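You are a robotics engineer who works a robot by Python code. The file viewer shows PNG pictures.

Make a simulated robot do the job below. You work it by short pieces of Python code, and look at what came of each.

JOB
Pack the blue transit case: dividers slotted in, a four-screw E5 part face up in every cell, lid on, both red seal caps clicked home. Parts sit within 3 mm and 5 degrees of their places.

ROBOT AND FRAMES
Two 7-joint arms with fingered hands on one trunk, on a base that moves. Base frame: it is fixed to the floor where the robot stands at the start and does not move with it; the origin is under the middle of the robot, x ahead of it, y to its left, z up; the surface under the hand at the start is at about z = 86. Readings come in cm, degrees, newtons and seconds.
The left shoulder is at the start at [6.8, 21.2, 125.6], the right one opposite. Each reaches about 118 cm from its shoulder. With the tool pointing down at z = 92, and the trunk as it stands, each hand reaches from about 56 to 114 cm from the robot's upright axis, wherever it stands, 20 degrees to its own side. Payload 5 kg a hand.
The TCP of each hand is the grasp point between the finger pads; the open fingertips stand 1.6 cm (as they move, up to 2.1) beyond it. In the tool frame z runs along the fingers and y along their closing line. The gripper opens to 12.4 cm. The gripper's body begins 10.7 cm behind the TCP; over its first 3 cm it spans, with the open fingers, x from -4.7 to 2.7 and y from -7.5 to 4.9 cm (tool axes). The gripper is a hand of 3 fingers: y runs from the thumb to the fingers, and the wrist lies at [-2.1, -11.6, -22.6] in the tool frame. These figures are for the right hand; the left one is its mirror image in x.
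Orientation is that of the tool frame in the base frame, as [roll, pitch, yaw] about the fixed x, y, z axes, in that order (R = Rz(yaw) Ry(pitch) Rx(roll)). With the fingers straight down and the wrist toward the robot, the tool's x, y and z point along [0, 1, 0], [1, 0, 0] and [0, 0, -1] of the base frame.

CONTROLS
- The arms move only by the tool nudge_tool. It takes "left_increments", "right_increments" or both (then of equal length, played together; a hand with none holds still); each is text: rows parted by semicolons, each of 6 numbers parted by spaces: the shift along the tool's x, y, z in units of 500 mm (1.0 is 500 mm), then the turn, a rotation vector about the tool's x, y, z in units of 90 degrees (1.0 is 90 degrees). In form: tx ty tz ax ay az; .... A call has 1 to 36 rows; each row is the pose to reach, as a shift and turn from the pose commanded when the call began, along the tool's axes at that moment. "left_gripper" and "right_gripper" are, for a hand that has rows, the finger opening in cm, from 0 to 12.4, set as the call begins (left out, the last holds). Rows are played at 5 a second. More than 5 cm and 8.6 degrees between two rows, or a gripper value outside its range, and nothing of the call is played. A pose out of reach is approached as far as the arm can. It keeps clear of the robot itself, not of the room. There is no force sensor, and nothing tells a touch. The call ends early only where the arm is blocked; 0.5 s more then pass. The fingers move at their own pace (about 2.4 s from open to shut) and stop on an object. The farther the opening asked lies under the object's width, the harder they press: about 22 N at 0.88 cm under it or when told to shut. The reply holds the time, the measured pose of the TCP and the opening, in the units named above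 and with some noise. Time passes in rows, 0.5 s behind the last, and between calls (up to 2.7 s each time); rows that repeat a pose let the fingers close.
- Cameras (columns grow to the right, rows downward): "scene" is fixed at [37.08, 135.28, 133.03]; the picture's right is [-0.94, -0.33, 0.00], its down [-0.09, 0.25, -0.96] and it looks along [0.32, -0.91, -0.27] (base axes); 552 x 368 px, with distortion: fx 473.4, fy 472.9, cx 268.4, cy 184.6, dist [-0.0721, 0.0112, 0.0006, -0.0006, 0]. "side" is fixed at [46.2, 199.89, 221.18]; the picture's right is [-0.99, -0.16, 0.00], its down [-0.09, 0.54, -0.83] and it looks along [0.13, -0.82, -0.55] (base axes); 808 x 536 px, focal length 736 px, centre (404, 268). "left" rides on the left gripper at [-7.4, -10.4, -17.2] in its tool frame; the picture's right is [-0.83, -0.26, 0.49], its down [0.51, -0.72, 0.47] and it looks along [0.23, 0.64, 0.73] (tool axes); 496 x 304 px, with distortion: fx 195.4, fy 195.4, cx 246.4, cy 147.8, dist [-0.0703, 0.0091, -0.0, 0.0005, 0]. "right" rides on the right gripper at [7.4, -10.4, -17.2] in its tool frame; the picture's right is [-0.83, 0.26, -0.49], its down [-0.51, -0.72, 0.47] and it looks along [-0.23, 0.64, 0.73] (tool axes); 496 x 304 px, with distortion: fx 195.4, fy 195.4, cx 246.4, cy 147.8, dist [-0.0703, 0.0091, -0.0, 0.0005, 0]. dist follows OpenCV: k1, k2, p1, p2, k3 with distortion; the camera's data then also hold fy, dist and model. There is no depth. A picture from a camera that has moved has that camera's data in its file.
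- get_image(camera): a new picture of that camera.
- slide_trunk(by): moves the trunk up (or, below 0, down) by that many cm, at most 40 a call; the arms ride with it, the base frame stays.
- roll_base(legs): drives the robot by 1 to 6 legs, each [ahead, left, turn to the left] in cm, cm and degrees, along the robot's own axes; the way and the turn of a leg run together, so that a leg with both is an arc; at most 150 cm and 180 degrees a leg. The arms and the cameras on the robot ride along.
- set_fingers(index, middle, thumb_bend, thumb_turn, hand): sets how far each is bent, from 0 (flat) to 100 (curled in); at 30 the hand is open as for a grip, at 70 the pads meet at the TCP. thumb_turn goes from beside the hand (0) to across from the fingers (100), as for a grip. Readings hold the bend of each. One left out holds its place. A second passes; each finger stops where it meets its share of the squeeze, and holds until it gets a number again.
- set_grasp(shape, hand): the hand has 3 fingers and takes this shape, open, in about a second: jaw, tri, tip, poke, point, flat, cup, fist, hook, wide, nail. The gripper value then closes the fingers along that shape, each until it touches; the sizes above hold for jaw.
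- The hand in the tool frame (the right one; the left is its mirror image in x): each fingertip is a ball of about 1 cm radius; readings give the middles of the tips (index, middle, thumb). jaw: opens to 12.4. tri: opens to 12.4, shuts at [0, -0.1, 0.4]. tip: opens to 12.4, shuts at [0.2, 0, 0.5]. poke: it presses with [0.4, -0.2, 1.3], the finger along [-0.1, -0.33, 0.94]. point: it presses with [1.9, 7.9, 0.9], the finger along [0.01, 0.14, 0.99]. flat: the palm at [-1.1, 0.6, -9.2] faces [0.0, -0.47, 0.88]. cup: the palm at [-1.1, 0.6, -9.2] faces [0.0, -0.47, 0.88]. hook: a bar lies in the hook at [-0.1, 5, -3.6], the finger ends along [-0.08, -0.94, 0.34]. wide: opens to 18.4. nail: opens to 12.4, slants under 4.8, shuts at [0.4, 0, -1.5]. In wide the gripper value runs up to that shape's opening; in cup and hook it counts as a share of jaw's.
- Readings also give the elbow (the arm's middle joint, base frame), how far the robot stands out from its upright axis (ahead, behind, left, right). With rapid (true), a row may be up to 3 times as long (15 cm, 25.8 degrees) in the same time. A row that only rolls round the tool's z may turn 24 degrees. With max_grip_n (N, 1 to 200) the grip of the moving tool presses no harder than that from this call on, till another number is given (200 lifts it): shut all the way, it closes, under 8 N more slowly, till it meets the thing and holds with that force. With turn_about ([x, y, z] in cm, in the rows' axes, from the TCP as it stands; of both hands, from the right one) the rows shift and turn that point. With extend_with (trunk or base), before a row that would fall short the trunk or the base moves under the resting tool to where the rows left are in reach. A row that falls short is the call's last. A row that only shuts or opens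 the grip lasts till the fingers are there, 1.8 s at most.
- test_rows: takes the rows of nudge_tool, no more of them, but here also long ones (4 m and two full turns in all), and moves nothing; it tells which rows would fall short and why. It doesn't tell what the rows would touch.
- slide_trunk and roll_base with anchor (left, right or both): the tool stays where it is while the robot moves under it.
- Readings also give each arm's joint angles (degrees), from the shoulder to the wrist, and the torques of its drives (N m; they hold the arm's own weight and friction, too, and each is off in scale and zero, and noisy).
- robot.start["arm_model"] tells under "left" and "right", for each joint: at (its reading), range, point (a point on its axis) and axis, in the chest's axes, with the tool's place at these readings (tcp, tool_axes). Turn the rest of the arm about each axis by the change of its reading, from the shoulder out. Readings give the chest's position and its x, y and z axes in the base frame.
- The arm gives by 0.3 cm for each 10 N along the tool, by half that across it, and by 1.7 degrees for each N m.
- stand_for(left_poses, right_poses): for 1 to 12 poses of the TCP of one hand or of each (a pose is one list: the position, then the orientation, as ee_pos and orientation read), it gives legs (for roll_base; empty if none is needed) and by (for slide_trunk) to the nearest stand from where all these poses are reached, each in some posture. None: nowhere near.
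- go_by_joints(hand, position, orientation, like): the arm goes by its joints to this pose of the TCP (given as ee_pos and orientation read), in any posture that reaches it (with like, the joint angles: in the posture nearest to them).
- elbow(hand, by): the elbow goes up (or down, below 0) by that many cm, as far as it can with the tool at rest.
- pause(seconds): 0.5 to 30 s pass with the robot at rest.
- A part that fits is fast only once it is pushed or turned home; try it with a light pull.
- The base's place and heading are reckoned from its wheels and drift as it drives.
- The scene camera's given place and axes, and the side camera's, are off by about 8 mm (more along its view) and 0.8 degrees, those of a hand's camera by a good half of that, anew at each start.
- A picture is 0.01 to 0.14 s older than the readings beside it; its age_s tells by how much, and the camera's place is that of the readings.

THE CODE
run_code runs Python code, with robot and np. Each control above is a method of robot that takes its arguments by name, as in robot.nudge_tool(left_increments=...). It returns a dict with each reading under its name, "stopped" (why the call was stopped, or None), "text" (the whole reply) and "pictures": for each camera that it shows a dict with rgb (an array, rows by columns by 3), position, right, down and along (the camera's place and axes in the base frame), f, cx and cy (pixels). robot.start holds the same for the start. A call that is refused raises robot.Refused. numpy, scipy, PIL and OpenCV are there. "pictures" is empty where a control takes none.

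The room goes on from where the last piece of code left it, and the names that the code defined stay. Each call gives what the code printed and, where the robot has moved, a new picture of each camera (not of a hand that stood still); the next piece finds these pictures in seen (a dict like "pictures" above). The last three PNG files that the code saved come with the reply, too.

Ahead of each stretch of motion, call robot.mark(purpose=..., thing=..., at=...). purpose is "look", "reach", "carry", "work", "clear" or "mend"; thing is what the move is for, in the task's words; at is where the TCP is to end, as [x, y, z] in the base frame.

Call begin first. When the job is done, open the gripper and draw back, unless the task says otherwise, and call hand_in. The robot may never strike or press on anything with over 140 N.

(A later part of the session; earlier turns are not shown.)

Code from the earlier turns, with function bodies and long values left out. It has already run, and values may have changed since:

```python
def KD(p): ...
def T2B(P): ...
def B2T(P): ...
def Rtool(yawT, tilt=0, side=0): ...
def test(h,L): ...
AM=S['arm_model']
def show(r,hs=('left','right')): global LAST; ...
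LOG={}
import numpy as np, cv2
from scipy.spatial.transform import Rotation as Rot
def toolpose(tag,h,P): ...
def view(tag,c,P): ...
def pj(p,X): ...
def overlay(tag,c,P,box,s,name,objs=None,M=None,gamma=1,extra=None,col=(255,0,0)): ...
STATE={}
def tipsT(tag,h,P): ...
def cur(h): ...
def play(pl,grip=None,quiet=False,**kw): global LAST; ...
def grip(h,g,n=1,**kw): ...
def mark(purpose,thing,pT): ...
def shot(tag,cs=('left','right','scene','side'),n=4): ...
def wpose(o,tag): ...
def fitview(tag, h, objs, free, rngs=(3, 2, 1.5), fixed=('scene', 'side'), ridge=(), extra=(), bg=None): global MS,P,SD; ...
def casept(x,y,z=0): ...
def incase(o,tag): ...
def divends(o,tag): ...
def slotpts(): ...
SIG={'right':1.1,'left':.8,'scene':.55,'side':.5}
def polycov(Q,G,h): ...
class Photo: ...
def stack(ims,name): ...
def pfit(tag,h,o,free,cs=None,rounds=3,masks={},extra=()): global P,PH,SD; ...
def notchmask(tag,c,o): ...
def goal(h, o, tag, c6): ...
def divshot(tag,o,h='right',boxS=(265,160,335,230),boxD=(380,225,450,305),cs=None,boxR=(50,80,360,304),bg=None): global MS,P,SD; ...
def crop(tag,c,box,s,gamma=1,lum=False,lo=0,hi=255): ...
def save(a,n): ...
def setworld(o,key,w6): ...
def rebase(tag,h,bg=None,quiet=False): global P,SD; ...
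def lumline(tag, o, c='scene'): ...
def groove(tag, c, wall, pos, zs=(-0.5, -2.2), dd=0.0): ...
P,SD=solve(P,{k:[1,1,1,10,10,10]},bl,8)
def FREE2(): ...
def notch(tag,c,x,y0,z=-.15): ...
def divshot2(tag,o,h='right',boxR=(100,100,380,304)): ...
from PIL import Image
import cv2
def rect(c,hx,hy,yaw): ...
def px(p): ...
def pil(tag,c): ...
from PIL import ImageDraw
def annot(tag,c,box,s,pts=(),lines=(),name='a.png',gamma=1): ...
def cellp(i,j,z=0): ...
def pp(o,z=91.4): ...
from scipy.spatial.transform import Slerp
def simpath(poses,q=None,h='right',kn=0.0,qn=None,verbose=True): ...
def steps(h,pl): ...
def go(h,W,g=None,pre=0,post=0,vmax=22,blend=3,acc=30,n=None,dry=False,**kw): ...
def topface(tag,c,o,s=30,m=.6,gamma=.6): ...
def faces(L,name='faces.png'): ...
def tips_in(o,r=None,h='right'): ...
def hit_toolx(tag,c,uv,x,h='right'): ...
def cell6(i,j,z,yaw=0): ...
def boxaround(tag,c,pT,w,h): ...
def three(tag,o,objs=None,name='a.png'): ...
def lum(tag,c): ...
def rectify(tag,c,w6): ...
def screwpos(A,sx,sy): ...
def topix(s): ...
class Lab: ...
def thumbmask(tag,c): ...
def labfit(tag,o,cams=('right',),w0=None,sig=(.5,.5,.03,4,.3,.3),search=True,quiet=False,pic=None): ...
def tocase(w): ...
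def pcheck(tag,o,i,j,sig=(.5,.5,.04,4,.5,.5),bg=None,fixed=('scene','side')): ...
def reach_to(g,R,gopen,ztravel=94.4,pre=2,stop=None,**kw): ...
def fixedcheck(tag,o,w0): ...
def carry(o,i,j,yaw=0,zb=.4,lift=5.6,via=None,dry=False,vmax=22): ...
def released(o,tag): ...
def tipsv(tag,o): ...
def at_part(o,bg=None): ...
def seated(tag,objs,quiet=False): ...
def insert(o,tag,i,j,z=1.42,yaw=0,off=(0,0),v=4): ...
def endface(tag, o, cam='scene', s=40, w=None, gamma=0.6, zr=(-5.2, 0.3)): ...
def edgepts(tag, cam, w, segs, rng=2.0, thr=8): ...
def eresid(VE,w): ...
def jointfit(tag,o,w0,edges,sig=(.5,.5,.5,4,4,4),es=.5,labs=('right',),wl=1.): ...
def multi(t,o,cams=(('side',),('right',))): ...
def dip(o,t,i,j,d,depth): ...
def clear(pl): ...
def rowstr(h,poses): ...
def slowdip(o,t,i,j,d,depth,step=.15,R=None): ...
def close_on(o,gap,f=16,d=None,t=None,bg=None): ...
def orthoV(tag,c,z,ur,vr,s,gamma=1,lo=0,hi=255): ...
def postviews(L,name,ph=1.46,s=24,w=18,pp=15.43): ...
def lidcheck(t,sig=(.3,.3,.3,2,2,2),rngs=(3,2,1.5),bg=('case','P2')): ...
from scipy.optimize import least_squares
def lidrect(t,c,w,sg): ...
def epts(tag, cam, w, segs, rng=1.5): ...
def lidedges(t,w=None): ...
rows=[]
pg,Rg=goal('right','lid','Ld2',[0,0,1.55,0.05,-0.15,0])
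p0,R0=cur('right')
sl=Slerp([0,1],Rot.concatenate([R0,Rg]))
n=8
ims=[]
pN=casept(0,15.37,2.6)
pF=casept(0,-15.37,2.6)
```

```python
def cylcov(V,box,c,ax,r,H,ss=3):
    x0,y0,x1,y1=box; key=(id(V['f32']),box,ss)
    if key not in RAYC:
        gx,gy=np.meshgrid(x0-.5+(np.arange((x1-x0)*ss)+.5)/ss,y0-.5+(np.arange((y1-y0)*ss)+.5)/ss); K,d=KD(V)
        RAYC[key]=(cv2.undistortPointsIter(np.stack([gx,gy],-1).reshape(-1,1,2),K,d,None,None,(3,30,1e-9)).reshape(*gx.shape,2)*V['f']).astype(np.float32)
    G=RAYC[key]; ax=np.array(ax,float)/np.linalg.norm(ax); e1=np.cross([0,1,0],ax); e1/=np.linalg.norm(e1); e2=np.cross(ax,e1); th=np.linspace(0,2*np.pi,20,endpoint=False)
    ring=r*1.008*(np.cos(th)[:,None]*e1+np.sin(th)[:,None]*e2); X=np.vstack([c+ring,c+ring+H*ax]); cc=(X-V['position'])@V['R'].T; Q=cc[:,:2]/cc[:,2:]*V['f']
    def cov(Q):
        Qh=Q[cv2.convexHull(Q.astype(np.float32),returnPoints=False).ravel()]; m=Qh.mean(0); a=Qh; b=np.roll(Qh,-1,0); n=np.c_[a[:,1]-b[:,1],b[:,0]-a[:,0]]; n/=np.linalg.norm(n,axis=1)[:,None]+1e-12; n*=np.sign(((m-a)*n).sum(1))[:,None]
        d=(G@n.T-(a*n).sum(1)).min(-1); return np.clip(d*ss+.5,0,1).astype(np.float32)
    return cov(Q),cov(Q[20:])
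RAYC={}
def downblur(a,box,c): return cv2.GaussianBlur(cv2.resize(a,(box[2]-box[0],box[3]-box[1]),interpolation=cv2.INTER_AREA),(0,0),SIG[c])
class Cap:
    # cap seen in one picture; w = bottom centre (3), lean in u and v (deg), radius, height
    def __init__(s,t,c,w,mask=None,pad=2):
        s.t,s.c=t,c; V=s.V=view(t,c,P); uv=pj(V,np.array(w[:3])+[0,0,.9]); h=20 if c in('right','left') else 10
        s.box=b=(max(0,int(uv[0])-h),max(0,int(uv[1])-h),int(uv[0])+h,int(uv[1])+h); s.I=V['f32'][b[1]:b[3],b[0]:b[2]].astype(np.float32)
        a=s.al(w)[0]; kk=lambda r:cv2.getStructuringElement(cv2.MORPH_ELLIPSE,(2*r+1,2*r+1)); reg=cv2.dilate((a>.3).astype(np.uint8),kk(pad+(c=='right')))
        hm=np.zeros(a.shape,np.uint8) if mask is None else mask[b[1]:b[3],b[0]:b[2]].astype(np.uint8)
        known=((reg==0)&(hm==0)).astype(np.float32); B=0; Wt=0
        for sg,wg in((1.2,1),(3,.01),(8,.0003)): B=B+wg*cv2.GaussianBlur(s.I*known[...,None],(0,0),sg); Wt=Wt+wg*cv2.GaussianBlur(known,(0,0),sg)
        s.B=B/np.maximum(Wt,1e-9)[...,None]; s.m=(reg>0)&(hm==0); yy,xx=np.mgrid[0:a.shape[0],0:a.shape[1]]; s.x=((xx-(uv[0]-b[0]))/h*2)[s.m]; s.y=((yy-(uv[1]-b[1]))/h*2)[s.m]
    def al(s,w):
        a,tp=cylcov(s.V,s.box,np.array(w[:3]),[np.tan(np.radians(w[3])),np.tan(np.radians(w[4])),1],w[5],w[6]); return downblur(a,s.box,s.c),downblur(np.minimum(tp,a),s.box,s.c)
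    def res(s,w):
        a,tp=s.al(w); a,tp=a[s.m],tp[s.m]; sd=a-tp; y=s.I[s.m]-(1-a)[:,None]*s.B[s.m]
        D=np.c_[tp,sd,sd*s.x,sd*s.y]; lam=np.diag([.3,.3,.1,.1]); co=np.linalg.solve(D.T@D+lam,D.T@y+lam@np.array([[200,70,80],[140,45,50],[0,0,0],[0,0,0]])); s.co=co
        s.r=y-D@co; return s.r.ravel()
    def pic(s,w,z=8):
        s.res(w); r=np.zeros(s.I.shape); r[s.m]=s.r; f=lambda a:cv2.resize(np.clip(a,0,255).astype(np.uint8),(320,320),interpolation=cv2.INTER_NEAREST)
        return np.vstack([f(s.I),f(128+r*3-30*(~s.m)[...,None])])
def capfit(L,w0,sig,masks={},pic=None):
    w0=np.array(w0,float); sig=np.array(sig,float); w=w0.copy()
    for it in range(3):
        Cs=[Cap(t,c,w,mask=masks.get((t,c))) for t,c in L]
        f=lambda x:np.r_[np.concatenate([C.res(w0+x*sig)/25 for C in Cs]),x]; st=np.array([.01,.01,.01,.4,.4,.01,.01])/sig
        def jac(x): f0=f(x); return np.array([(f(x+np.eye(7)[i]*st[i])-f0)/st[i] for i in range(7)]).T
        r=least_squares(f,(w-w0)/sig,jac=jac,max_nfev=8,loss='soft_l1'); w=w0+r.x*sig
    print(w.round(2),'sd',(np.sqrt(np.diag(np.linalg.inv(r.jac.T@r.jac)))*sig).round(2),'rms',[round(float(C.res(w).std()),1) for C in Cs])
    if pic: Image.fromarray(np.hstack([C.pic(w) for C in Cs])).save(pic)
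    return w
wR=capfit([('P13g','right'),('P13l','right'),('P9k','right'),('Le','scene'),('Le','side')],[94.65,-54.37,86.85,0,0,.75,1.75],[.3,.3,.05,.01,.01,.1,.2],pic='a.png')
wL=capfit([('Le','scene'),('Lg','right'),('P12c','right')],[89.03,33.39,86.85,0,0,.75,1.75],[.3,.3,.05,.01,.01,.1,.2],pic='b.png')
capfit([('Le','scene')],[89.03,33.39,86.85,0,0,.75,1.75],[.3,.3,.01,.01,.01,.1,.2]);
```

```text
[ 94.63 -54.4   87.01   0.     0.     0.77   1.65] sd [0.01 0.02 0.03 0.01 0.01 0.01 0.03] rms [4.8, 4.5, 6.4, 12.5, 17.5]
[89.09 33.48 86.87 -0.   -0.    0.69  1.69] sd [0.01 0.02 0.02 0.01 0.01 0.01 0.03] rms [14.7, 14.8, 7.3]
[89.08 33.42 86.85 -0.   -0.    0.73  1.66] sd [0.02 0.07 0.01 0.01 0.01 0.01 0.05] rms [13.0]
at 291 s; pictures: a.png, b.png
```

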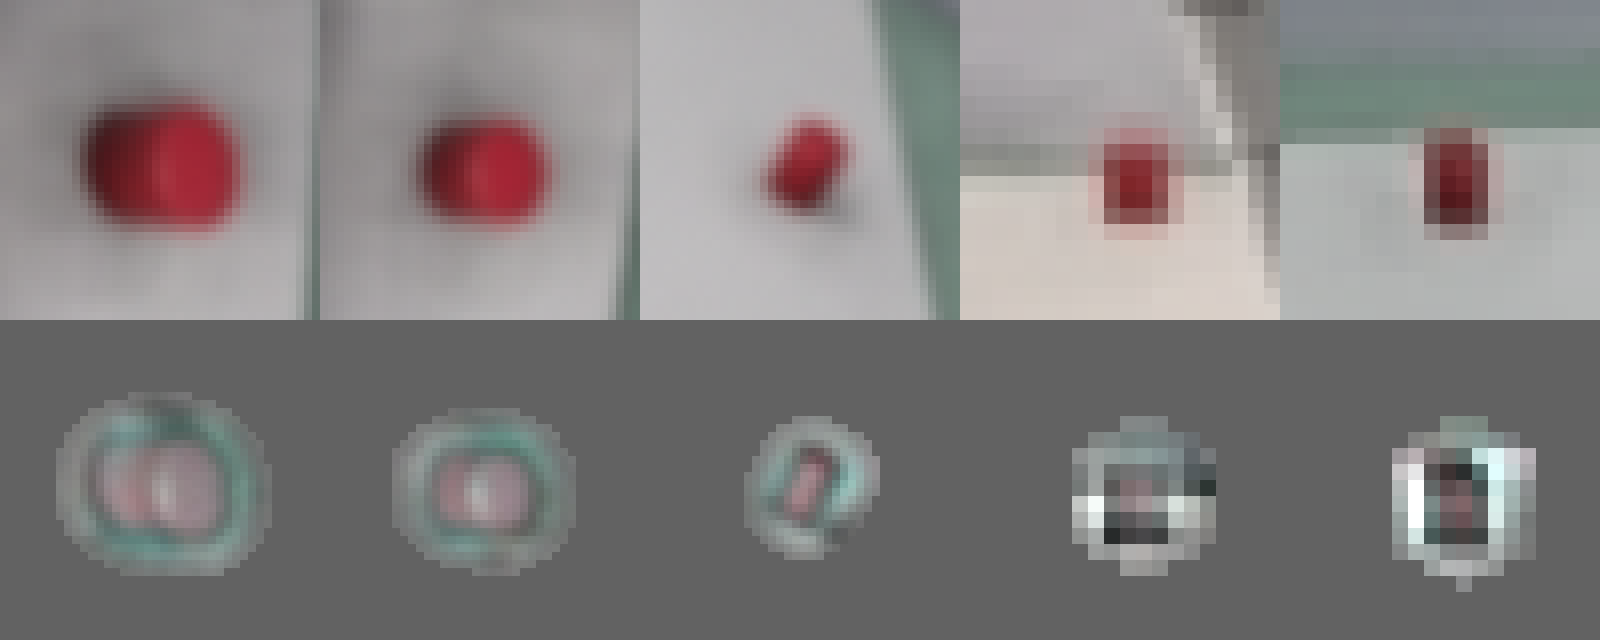

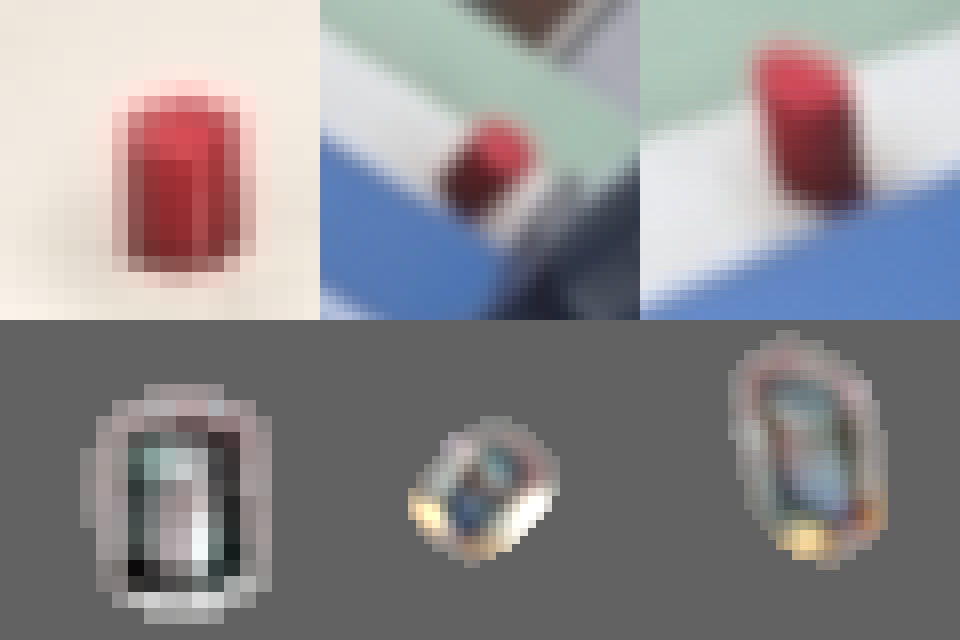

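```python
P['capL']=np.array([89.09,33.46,88.6]); P['capR']=np.array([94.63,-54.40,88.6])
w=wpose('lid','Le'); w[2]=P['case'][2]+1.8; w[4:]=0; setworld('lid','lidon',w)
p0,R0=cur('right'); p1=p0+[1.0,3.0,4.6]
mark('clear','lid',p1)
r=go('right',[(p0+[0,0,2.6],R0,8),(p1,Rtool(4),12)],g=3.8,pre=4,blend=1.2)
mark('reach','red seal cap',P['capL'])
r=robot.set_grasp(shape='tip',hand='right'); LAST=r; show(r,('right',)); print(r['right_bend'],r['right_shape'])
shot('Tp')
setworld('lid','lidon2',P['lidon'].copy()); STATE['Tp']['lid']='lidon2'
fitview('Tp','right',['lid'],{'lidon2':[.1,.1,.1,.5,.3,.3]},rngs=(2,1.5),bg=['P2']); print(tocase(P['lidon2']))
annot('Tp','scene',(240,135,360,240),10,name='b.png',gamma=.7)
annot('Tp','side',(355,195,475,315),9,name='c.png',gamma=.7)
overlay('Tp','right',P,(0,0,496,304),3,'a.png',objs=[]);
```

```text
rows 9 [1.8 2. ]
t 294.2 stopped None chest [9.76, 20.83, 126.78]
right T [ 72.11 -10.36  98.91] ori [180.0, -0.1, 108.4] gap 3.94 dcmd [-0.1  -0.11  0.21] [ 0.1   0.01 -0.3 ]
   q [79.6, 70.9, -56.2, 130.3, 51.5, -74.1, 54.7] elbow [ 33. -48. 116.] tips [[0.92, 2.82, 0.52], [-1.62, 2.83, 0.49], [0.0, -3.03, 0.33]] tq [22.68, 16.05, 17.26, 3.16, -0.98, 1.23, 0.01]
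t 295.1 stopped None chest [9.77, 20.82, 126.78]
right T [ 72.12 -10.34  98.86] ori [179.9, -0.1, 108.4] gap 10.98 dcmd [-0.1  -0.09  0.16] [ 0.11 -0.09 -0.3 ]
   q [79.5, 70.9, -56.2, 130.4, 51.4, -74.0, 54.7] elbow [ 33. -48. 116.] tips [[-0.02, 6.98, 0.27], [-1.25, -0.37, -5.22], [-0.03, -7.11, 0.16]] tq [22.55, 16.53, 17.49, 2.67, -0.94, 1.29, -0.06]
[31.0, 90.0, 35.0, 98.0] tip
[('right', 'lid', 151, -0.01, 0.23), ('right', 'P2', 50, 0.53, 0.48), ('scene', 'lid', 72, 0.04, 0.16), ('side', 'lid', 34, -0.04, 0.3)]
   lidon2 [ 70.96 -13.32  91.8   -0.09   0.11   0.2 ] [0.01 0.02 0.02 0.04 0.07 0.11]
   tp:Tp:right [ 0.01  0.08 -0.02 -0.18 -0.07  0.15] [0.02 0.03 0.02 0.06 0.09 0.04]
[-0.08  0.    1.78  0.11  0.11  0.2 ]
at 295 s; pictures: scene, right, side, b.png, c.png, a.png
```

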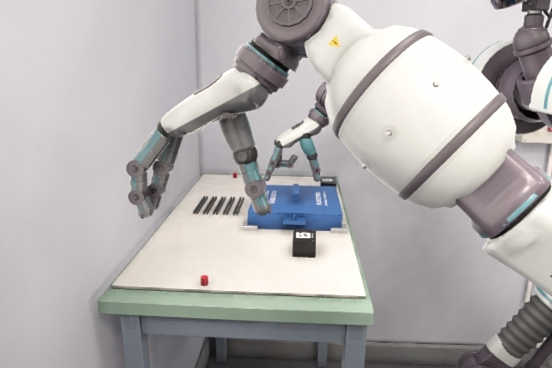

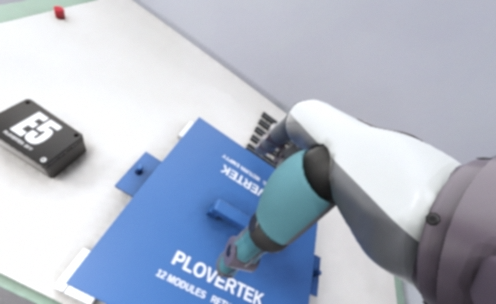

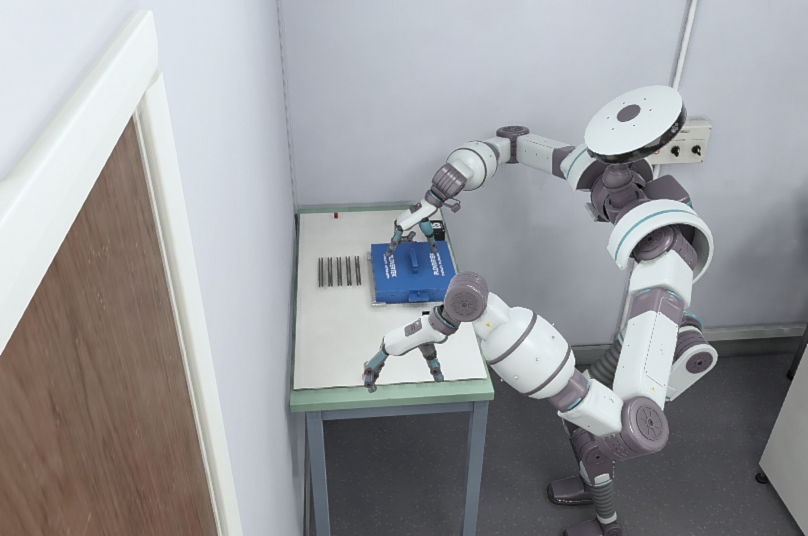

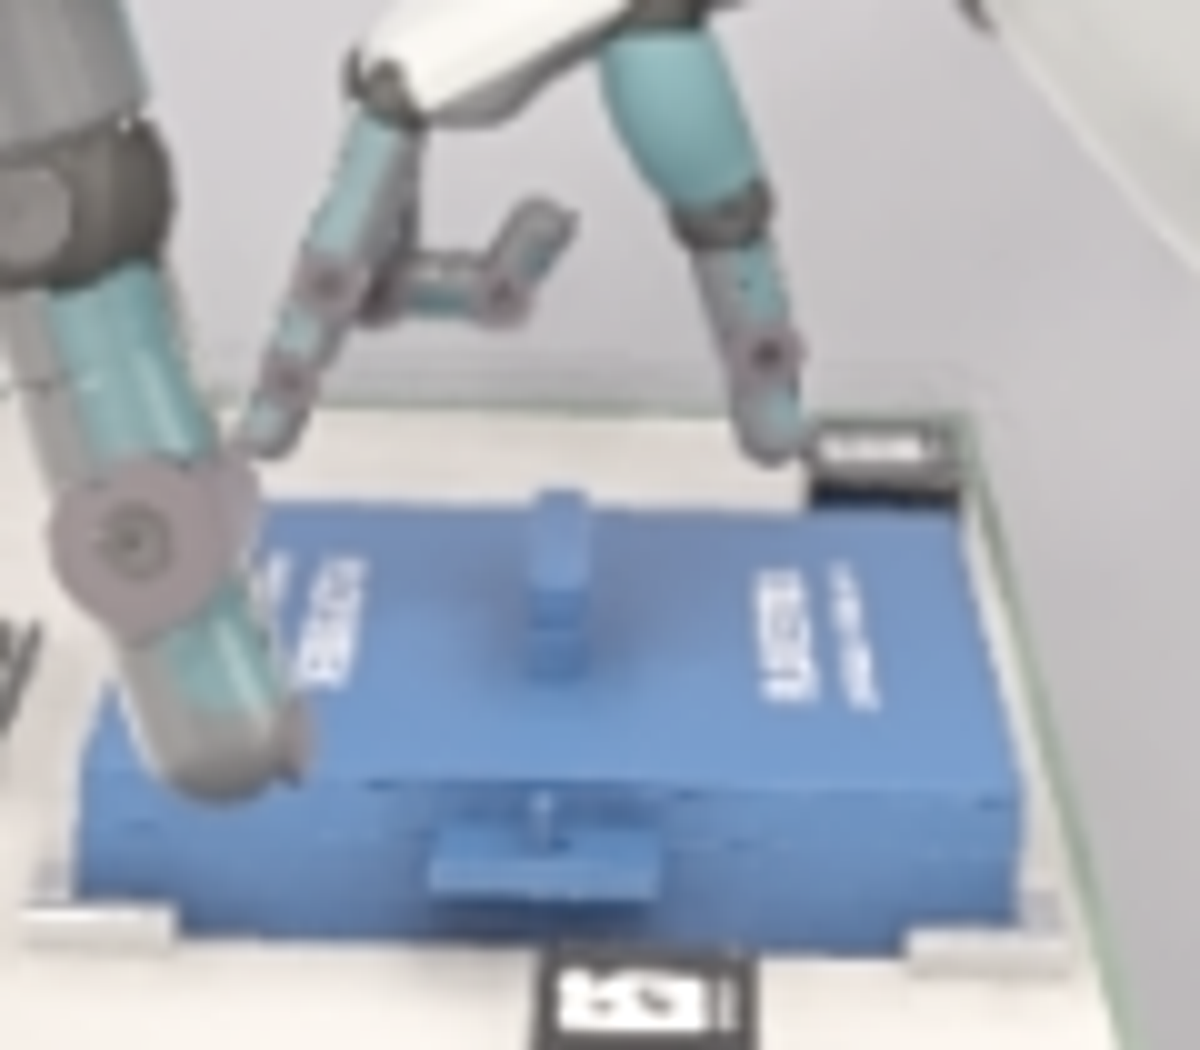

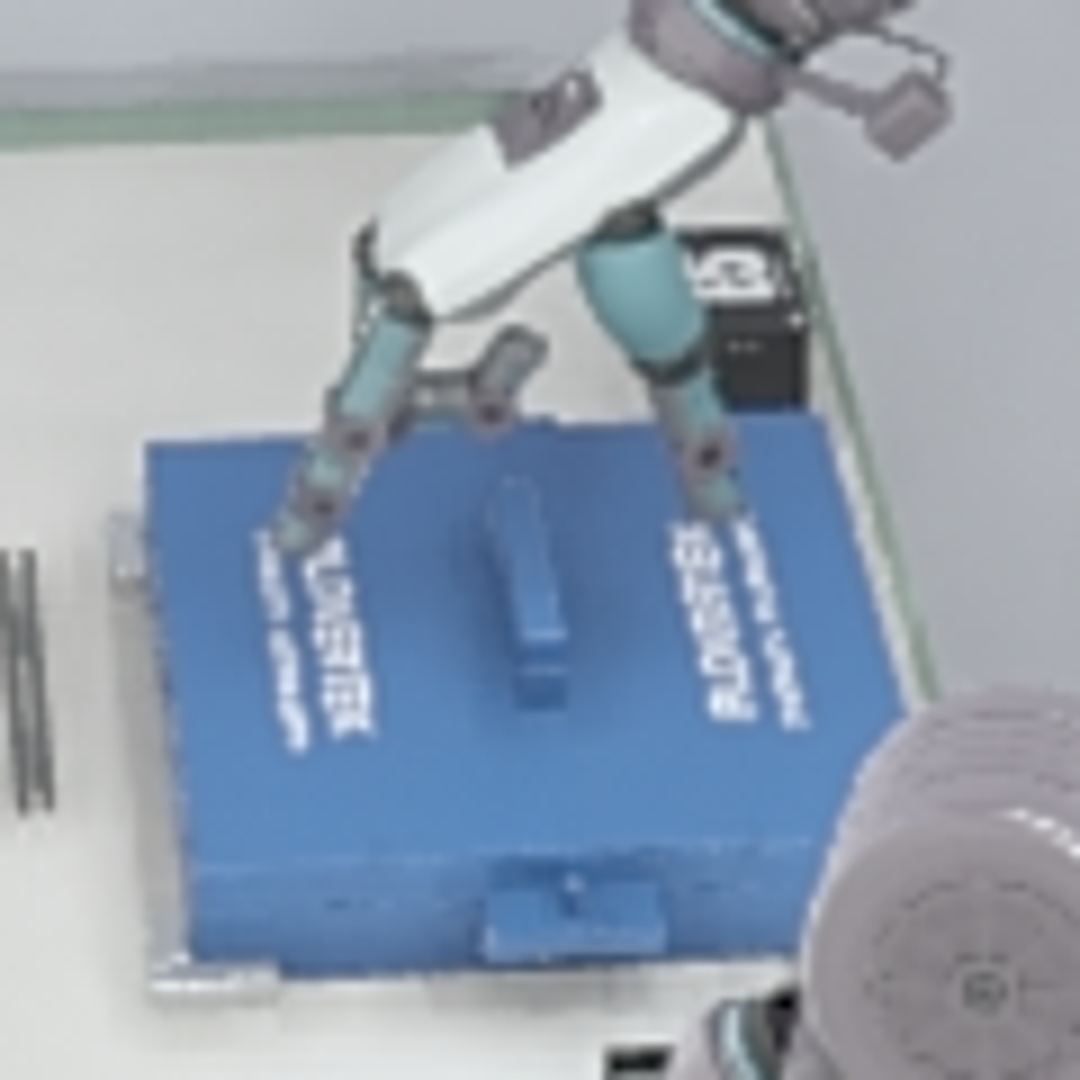

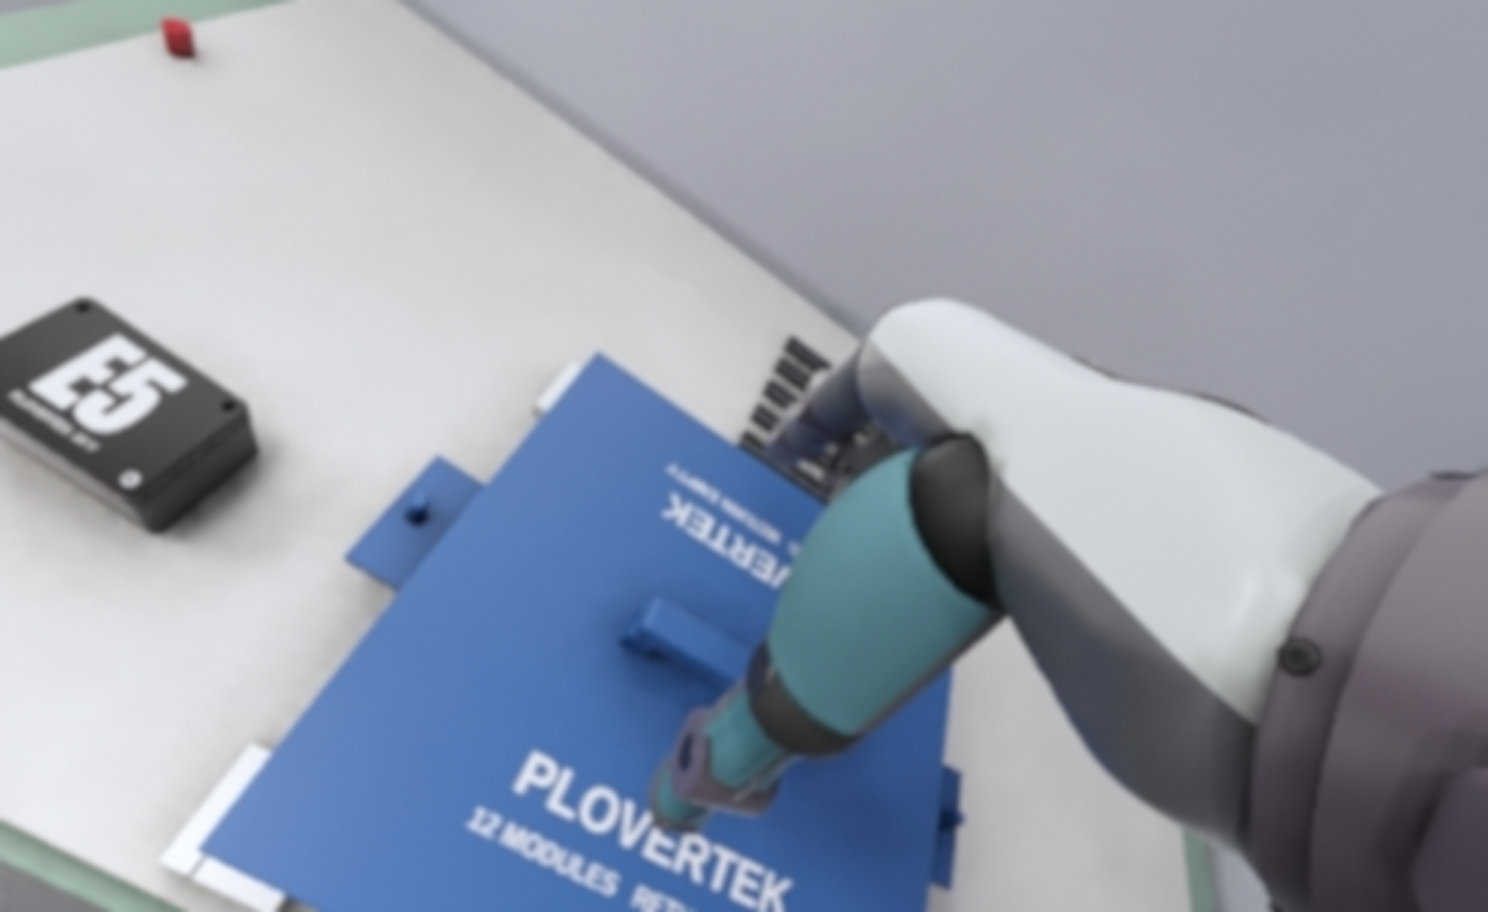

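```python
RC=Rtool(45); gC=np.r_[P['capL'][:2],88.65]-(B2T(RC.apply([0.1,0,0]))-B2T(np.zeros(3)))
mark('reach','red seal cap',gC)
W=[(np.r_[76,0,98.0],Rtool(14)),(np.r_[gC[:2],93.0],RC),(gC+[0,0,1.6],RC,8),(gC,RC,4)]
pl=go('right',W,dry=True,blend=2); clear(pl); test('right',[(gC,RC)])
r=go('right',W,g=3.4,blend=2)
shot('CLg',n=6)
print(tipsT('CLg','right',P), r['right_fingertips'])
annot('CLg','right',(190,130,320,260),8,name='a.png',pts=[P['capL'],np.r_[P['capL'][:2],86.85]]+list(tipsT('CLg','right',P)))
annot('CLg','scene',(175,240,235,300),16,name='b.png',pts=[P['capL'],np.r_[P['capL'][:2],86.85]]+list(tipsT('CLg','right',P)));
```

```text
rows 19 [4.2 3.6]
[[72.51 -9.46 98.65]
 [73.17 -7.65 98.52]
 [74.2  -4.87 98.33]
 [75.16 -2.27 98.15]
 [75.97 -0.1  97.97]
 [76.8   2.04 97.69]
 [77.87  4.74 97.29]
 [79.31  8.39 96.74]
 [80.84 12.27 96.16]
 [82.37 16.15 95.58]
 [83.9  20.04 95.  ]
 [85.42 23.89 94.42]
 [86.77 27.32 93.91]
 [87.88 30.13 93.49]
 [88.76 32.37 93.06]
 [89.16 33.39 91.68]
 [89.16 33.39 90.2 ]
 [89.16 33.39 89.24]
 [89.16 33.39 88.65]]
max [  0.   77.5  96.3  38.3  87.5  18.7 -13.8 116.2  53.6 -63.1  54. ]
min [  0.   62.4  81.1 -10.3  66.1 -17.5 -47.2 106.4  48.9 -77.2  19.4]
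every row is in reach
right fingertips at the last pose, as now bent (base frame): [[81.3, 61.1, 88.4], [78.7, 54.0, 94.3], [74.1, 48.7, 88.5]]
rows 19 [4.2 3.6]
t 299.4 stopped None chest [9.66, 20.84, 126.91]
right T [89.3  33.61 88.55] ori [-179.9, 0.1, 149.6] gap 3.3 dcmd [ 0.14  0.22 -0.1 ] [-0.14  0.   -0.1 ]
   q [89.0, 16.5, -70.3, 84.8, 51.9, -63.2, 19.3] elbow [ 59. -14. 106.] tips [[0.16, 2.61, 0.5], [-1.36, -0.56, -5.63], [-0.04, -2.81, 0.34]] tq [43.24, -2.29, 18.62, 8.85, -0.43, 1.71, 0.06]
[[90.91 35.46 88.06]
 [89.74 32.16 94.2 ]
 [87.21 31.49 88.23]] [[0.16, 2.61, 0.5], [-1.36, -0.56, -5.63], [-0.04, -2.81, 0.34]]
at 299 s; pictures: scene, right, side, a.png, b.png
```

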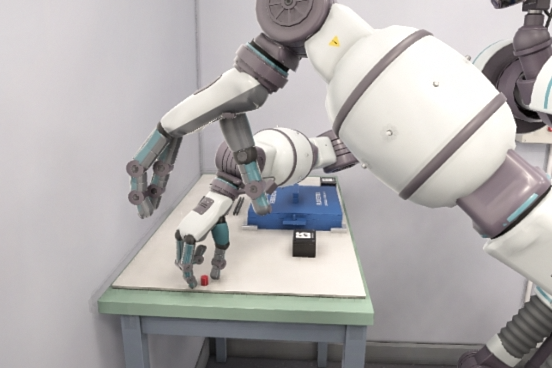

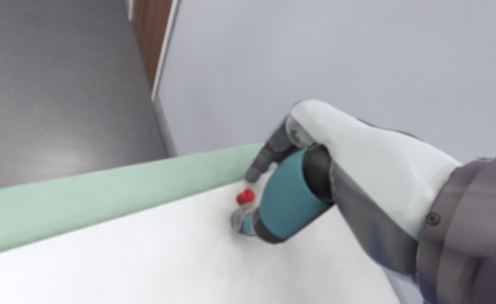

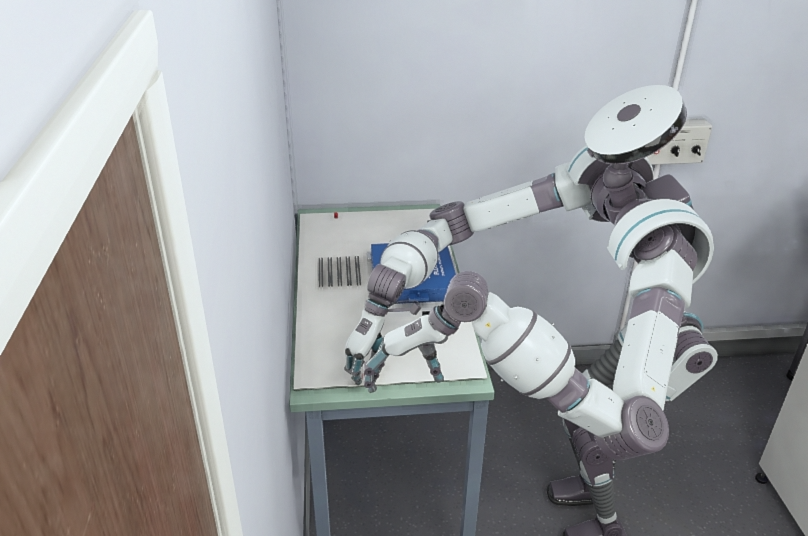

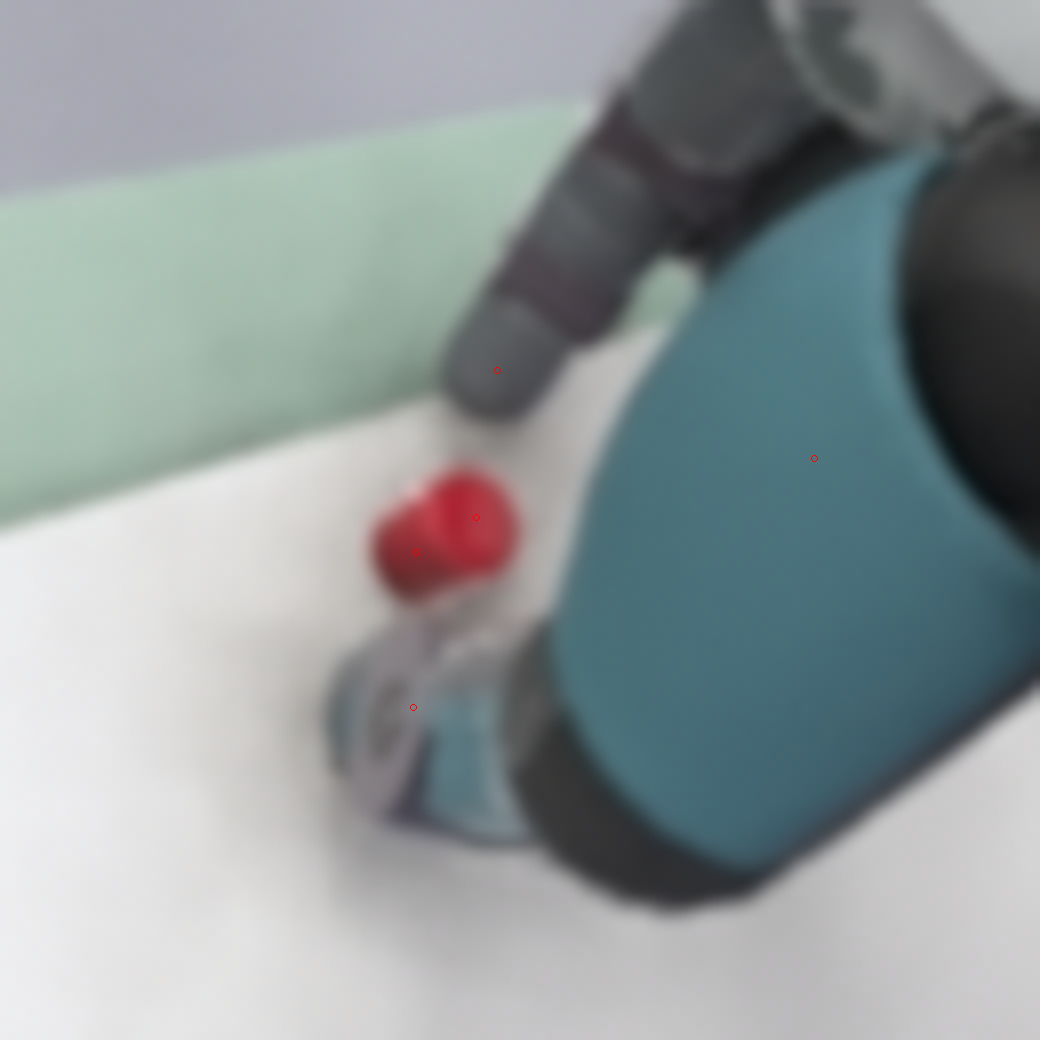

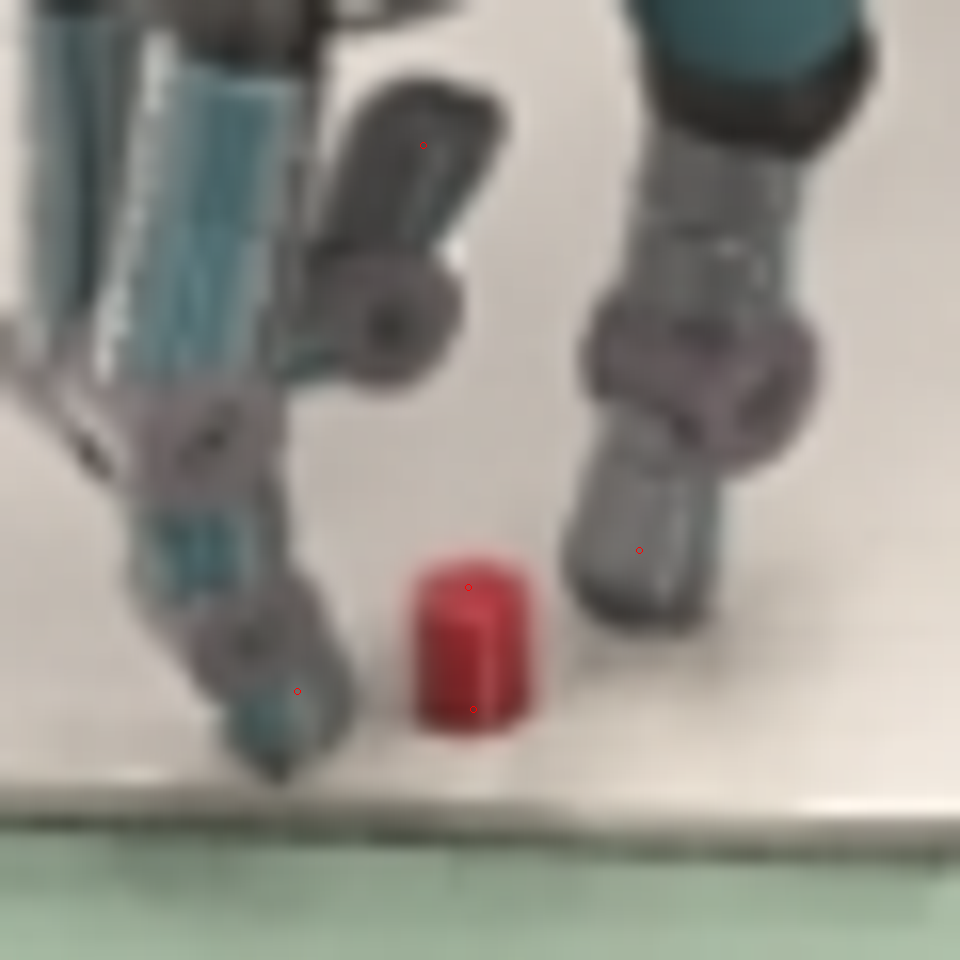

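```python
def intool(t,X):
    p,R=toolpose(t,'right',P); return (np.array(X)-p)@R
def polymask(poly,shape=(304,496)):
    m=np.zeros(shape,np.uint8); cv2.fillPoly(m,[np.round(np.array(poly)*16).astype(np.int32)],1,shift=4); return m
mk=polymask([(228,210),(241,205.5),(252,203),(258,200),(262,185),(280,185),(280,240),(228,240)])|polymask([(243,165),(243,180),(250,184.5),(258,183),(268,170)])
w=capfit([('CLg','right')],[89.09,33.46,86.85,0,0,.75,1.75],[.3,.3,.02,.01,.01,.05,.1],masks={('CLg','right'):mk},pic='a.png')
print('tool',toolpose('CLg','right',P)[0],'cap bottom in tool',intool('CLg',w[:3]),'model',intool('CLg',[89.09,33.46,86.85]))
print(np.mean([LOG['CLg'][c]['read']['right_ee_pos'] for c in LOG['CLg']],0))
```

```text
[89.07 33.39 86.85  0.   -0.    0.76  1.62] sd [0.03 0.01 0.02 0.01 0.01 0.01 0.06] rms [6.9]
tool [89.18 33.5  88.57] cap bottom in tool [-0.   -0.15  1.72] model [ 0.03 -0.09  1.72]
[77.85 55.17 88.55]
at 299 s; pictures: a.png
```

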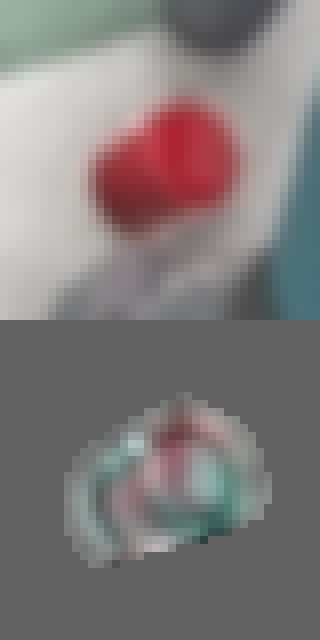

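```python
r=grip('right',0.0,max_grip_n=10)
shot('CLk',n=6)
print(r['right_fingertips'])
annot('CLk','right',(210,160,290,240),12,name='a.png',pts=[P['capL'],np.r_[P['capL'][:2],86.85]]+list(tipsT('CLk','right',P)))
annot('CLk','scene',(180,255,230,300),20,name='b.png',pts=[P['capL'],np.r_[P['capL'][:2],86.85]]+list(tipsT('CLk','right',P)));
```

```text
t 301.1 stopped None chest [9.65, 20.82, 126.91]
right T [89.29 33.59 88.59] ori [-179.9, 0.1, 149.6] gap 1.13 dcmd [ 0.13  0.2  -0.06] [-0.14  0.   -0.1 ]
   q [89.0, 16.5, -70.3, 84.8, 51.9, -63.1, 19.4] elbow [ 59. -14. 106.] tips [[0.29, 1.3, 0.52], [-1.23, -0.36, -6.28], [0.01, -1.73, 0.28]] tq [42.08, -2.43, 18.39, 8.44, -0.33, 1.66, 0.02]
[[0.29, 1.3, 0.52], [-1.23, -0.36, -6.28], [0.01, -1.73, 0.28]]
at 301 s; pictures: scene, right, side, a.png, b.png
```

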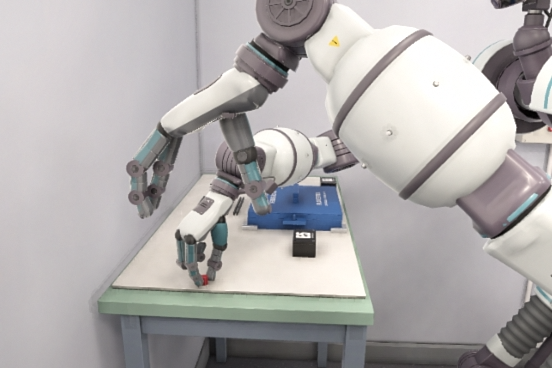

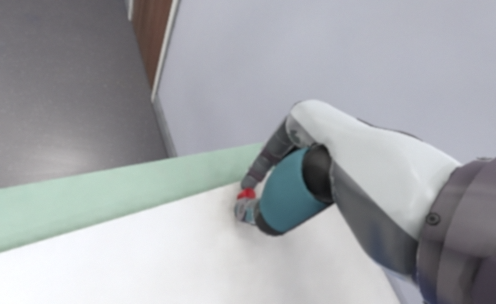

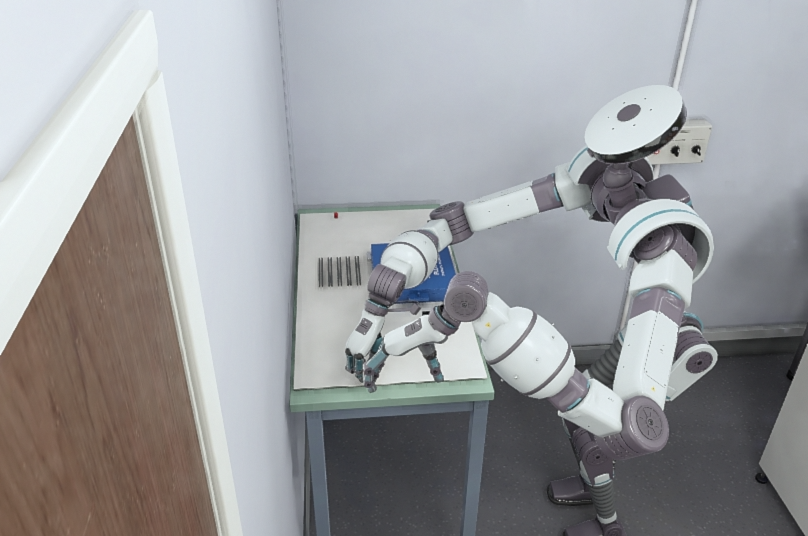

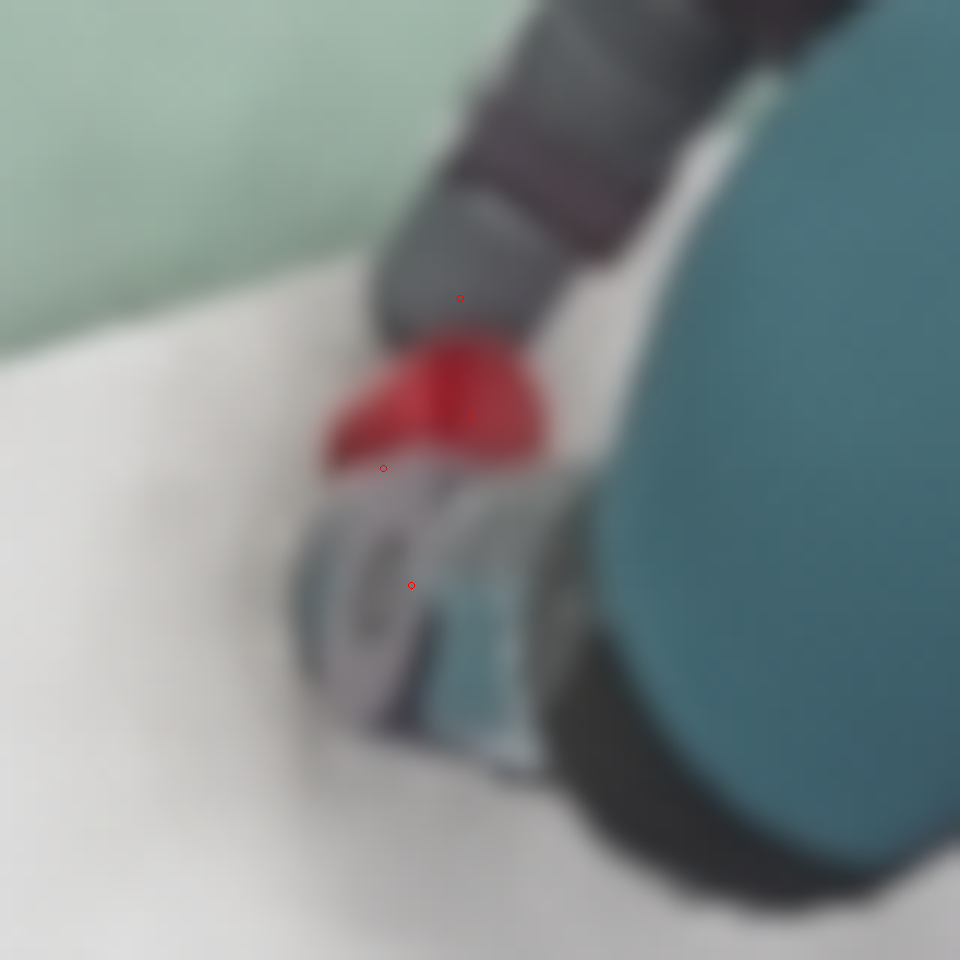

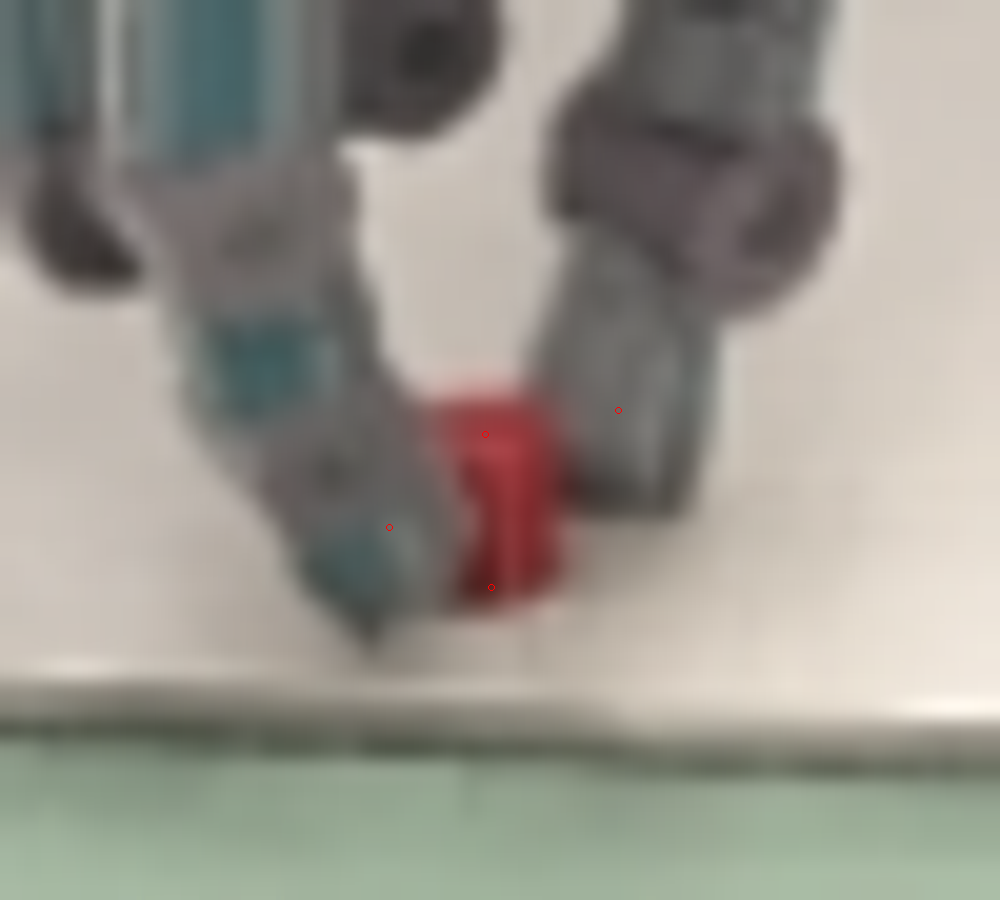

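```python
p0,R0=cur('right'); RN=Rtool(0); pN=casept(0,15.37,1.75+0.55+1.72)+[0.15,-0.05,0]
mark('carry','red seal cap',pN-[0,0,1.9])
W=[(p0+[0,0,1.0],R0,5),(p0+[-0.8,-1.4,5.0],R0,14),(pN+[0.5,1.0,1.3],RN),(pN,RN,3)]
r=go('right',W,blend=1.5,acc=25)
shot('CLc',n=10); rebase('CLc','right',bg=['lid','P2'])
print(r['right_fingertips'])
pts=[casept(0,15.37,.38),casept(0,15.37,1.75)]
annot('CLc','right',(205,165,285,245),12,name='a.png',pts=pts,gamma=.8)
annot('CLc','scene',(276,192,312,228),28,name='b.png',pts=pts,gamma=.8)
annot('CLc','side',(400,271,436,307),28,name='c.png',pts=pts,gamma=.8);
```

```text
rows 16 [4.3 5.8]
t 304.8 stopped None chest [9.64, 20.81, 126.95]
right T [71.25  1.95 94.09] ori [179.9, -0.2, 105.1] gap 1.12 dcmd [ 0.01 -0.04  0.05] [ 0.2 -0.1  0.4]
   q [77.9, 54.0, -61.1, 131.8, 37.7, -87.9, 67.6] elbow [ 42. -40. 108.] tips [[0.29, 1.3, 0.52], [-1.32, -0.32, -7.21], [0.08, -1.61, 0.28]] tq [26.82, 11.77, 16.24, 5.89, -1.23, 0.92, 0.08]
tp [ 0.05  0.18 -0.09 -0.24 -0.16  0.04] rms 0.48 tool [71.31  2.08 94.07] off cmd [0.07 0.09 0.03]
[[0.29, 1.3, 0.52], [-1.32, -0.32, -7.21], [0.08, -1.61, 0.28]]
at 305 s; pictures: scene, right, side, a.png, b.png, c.png
```

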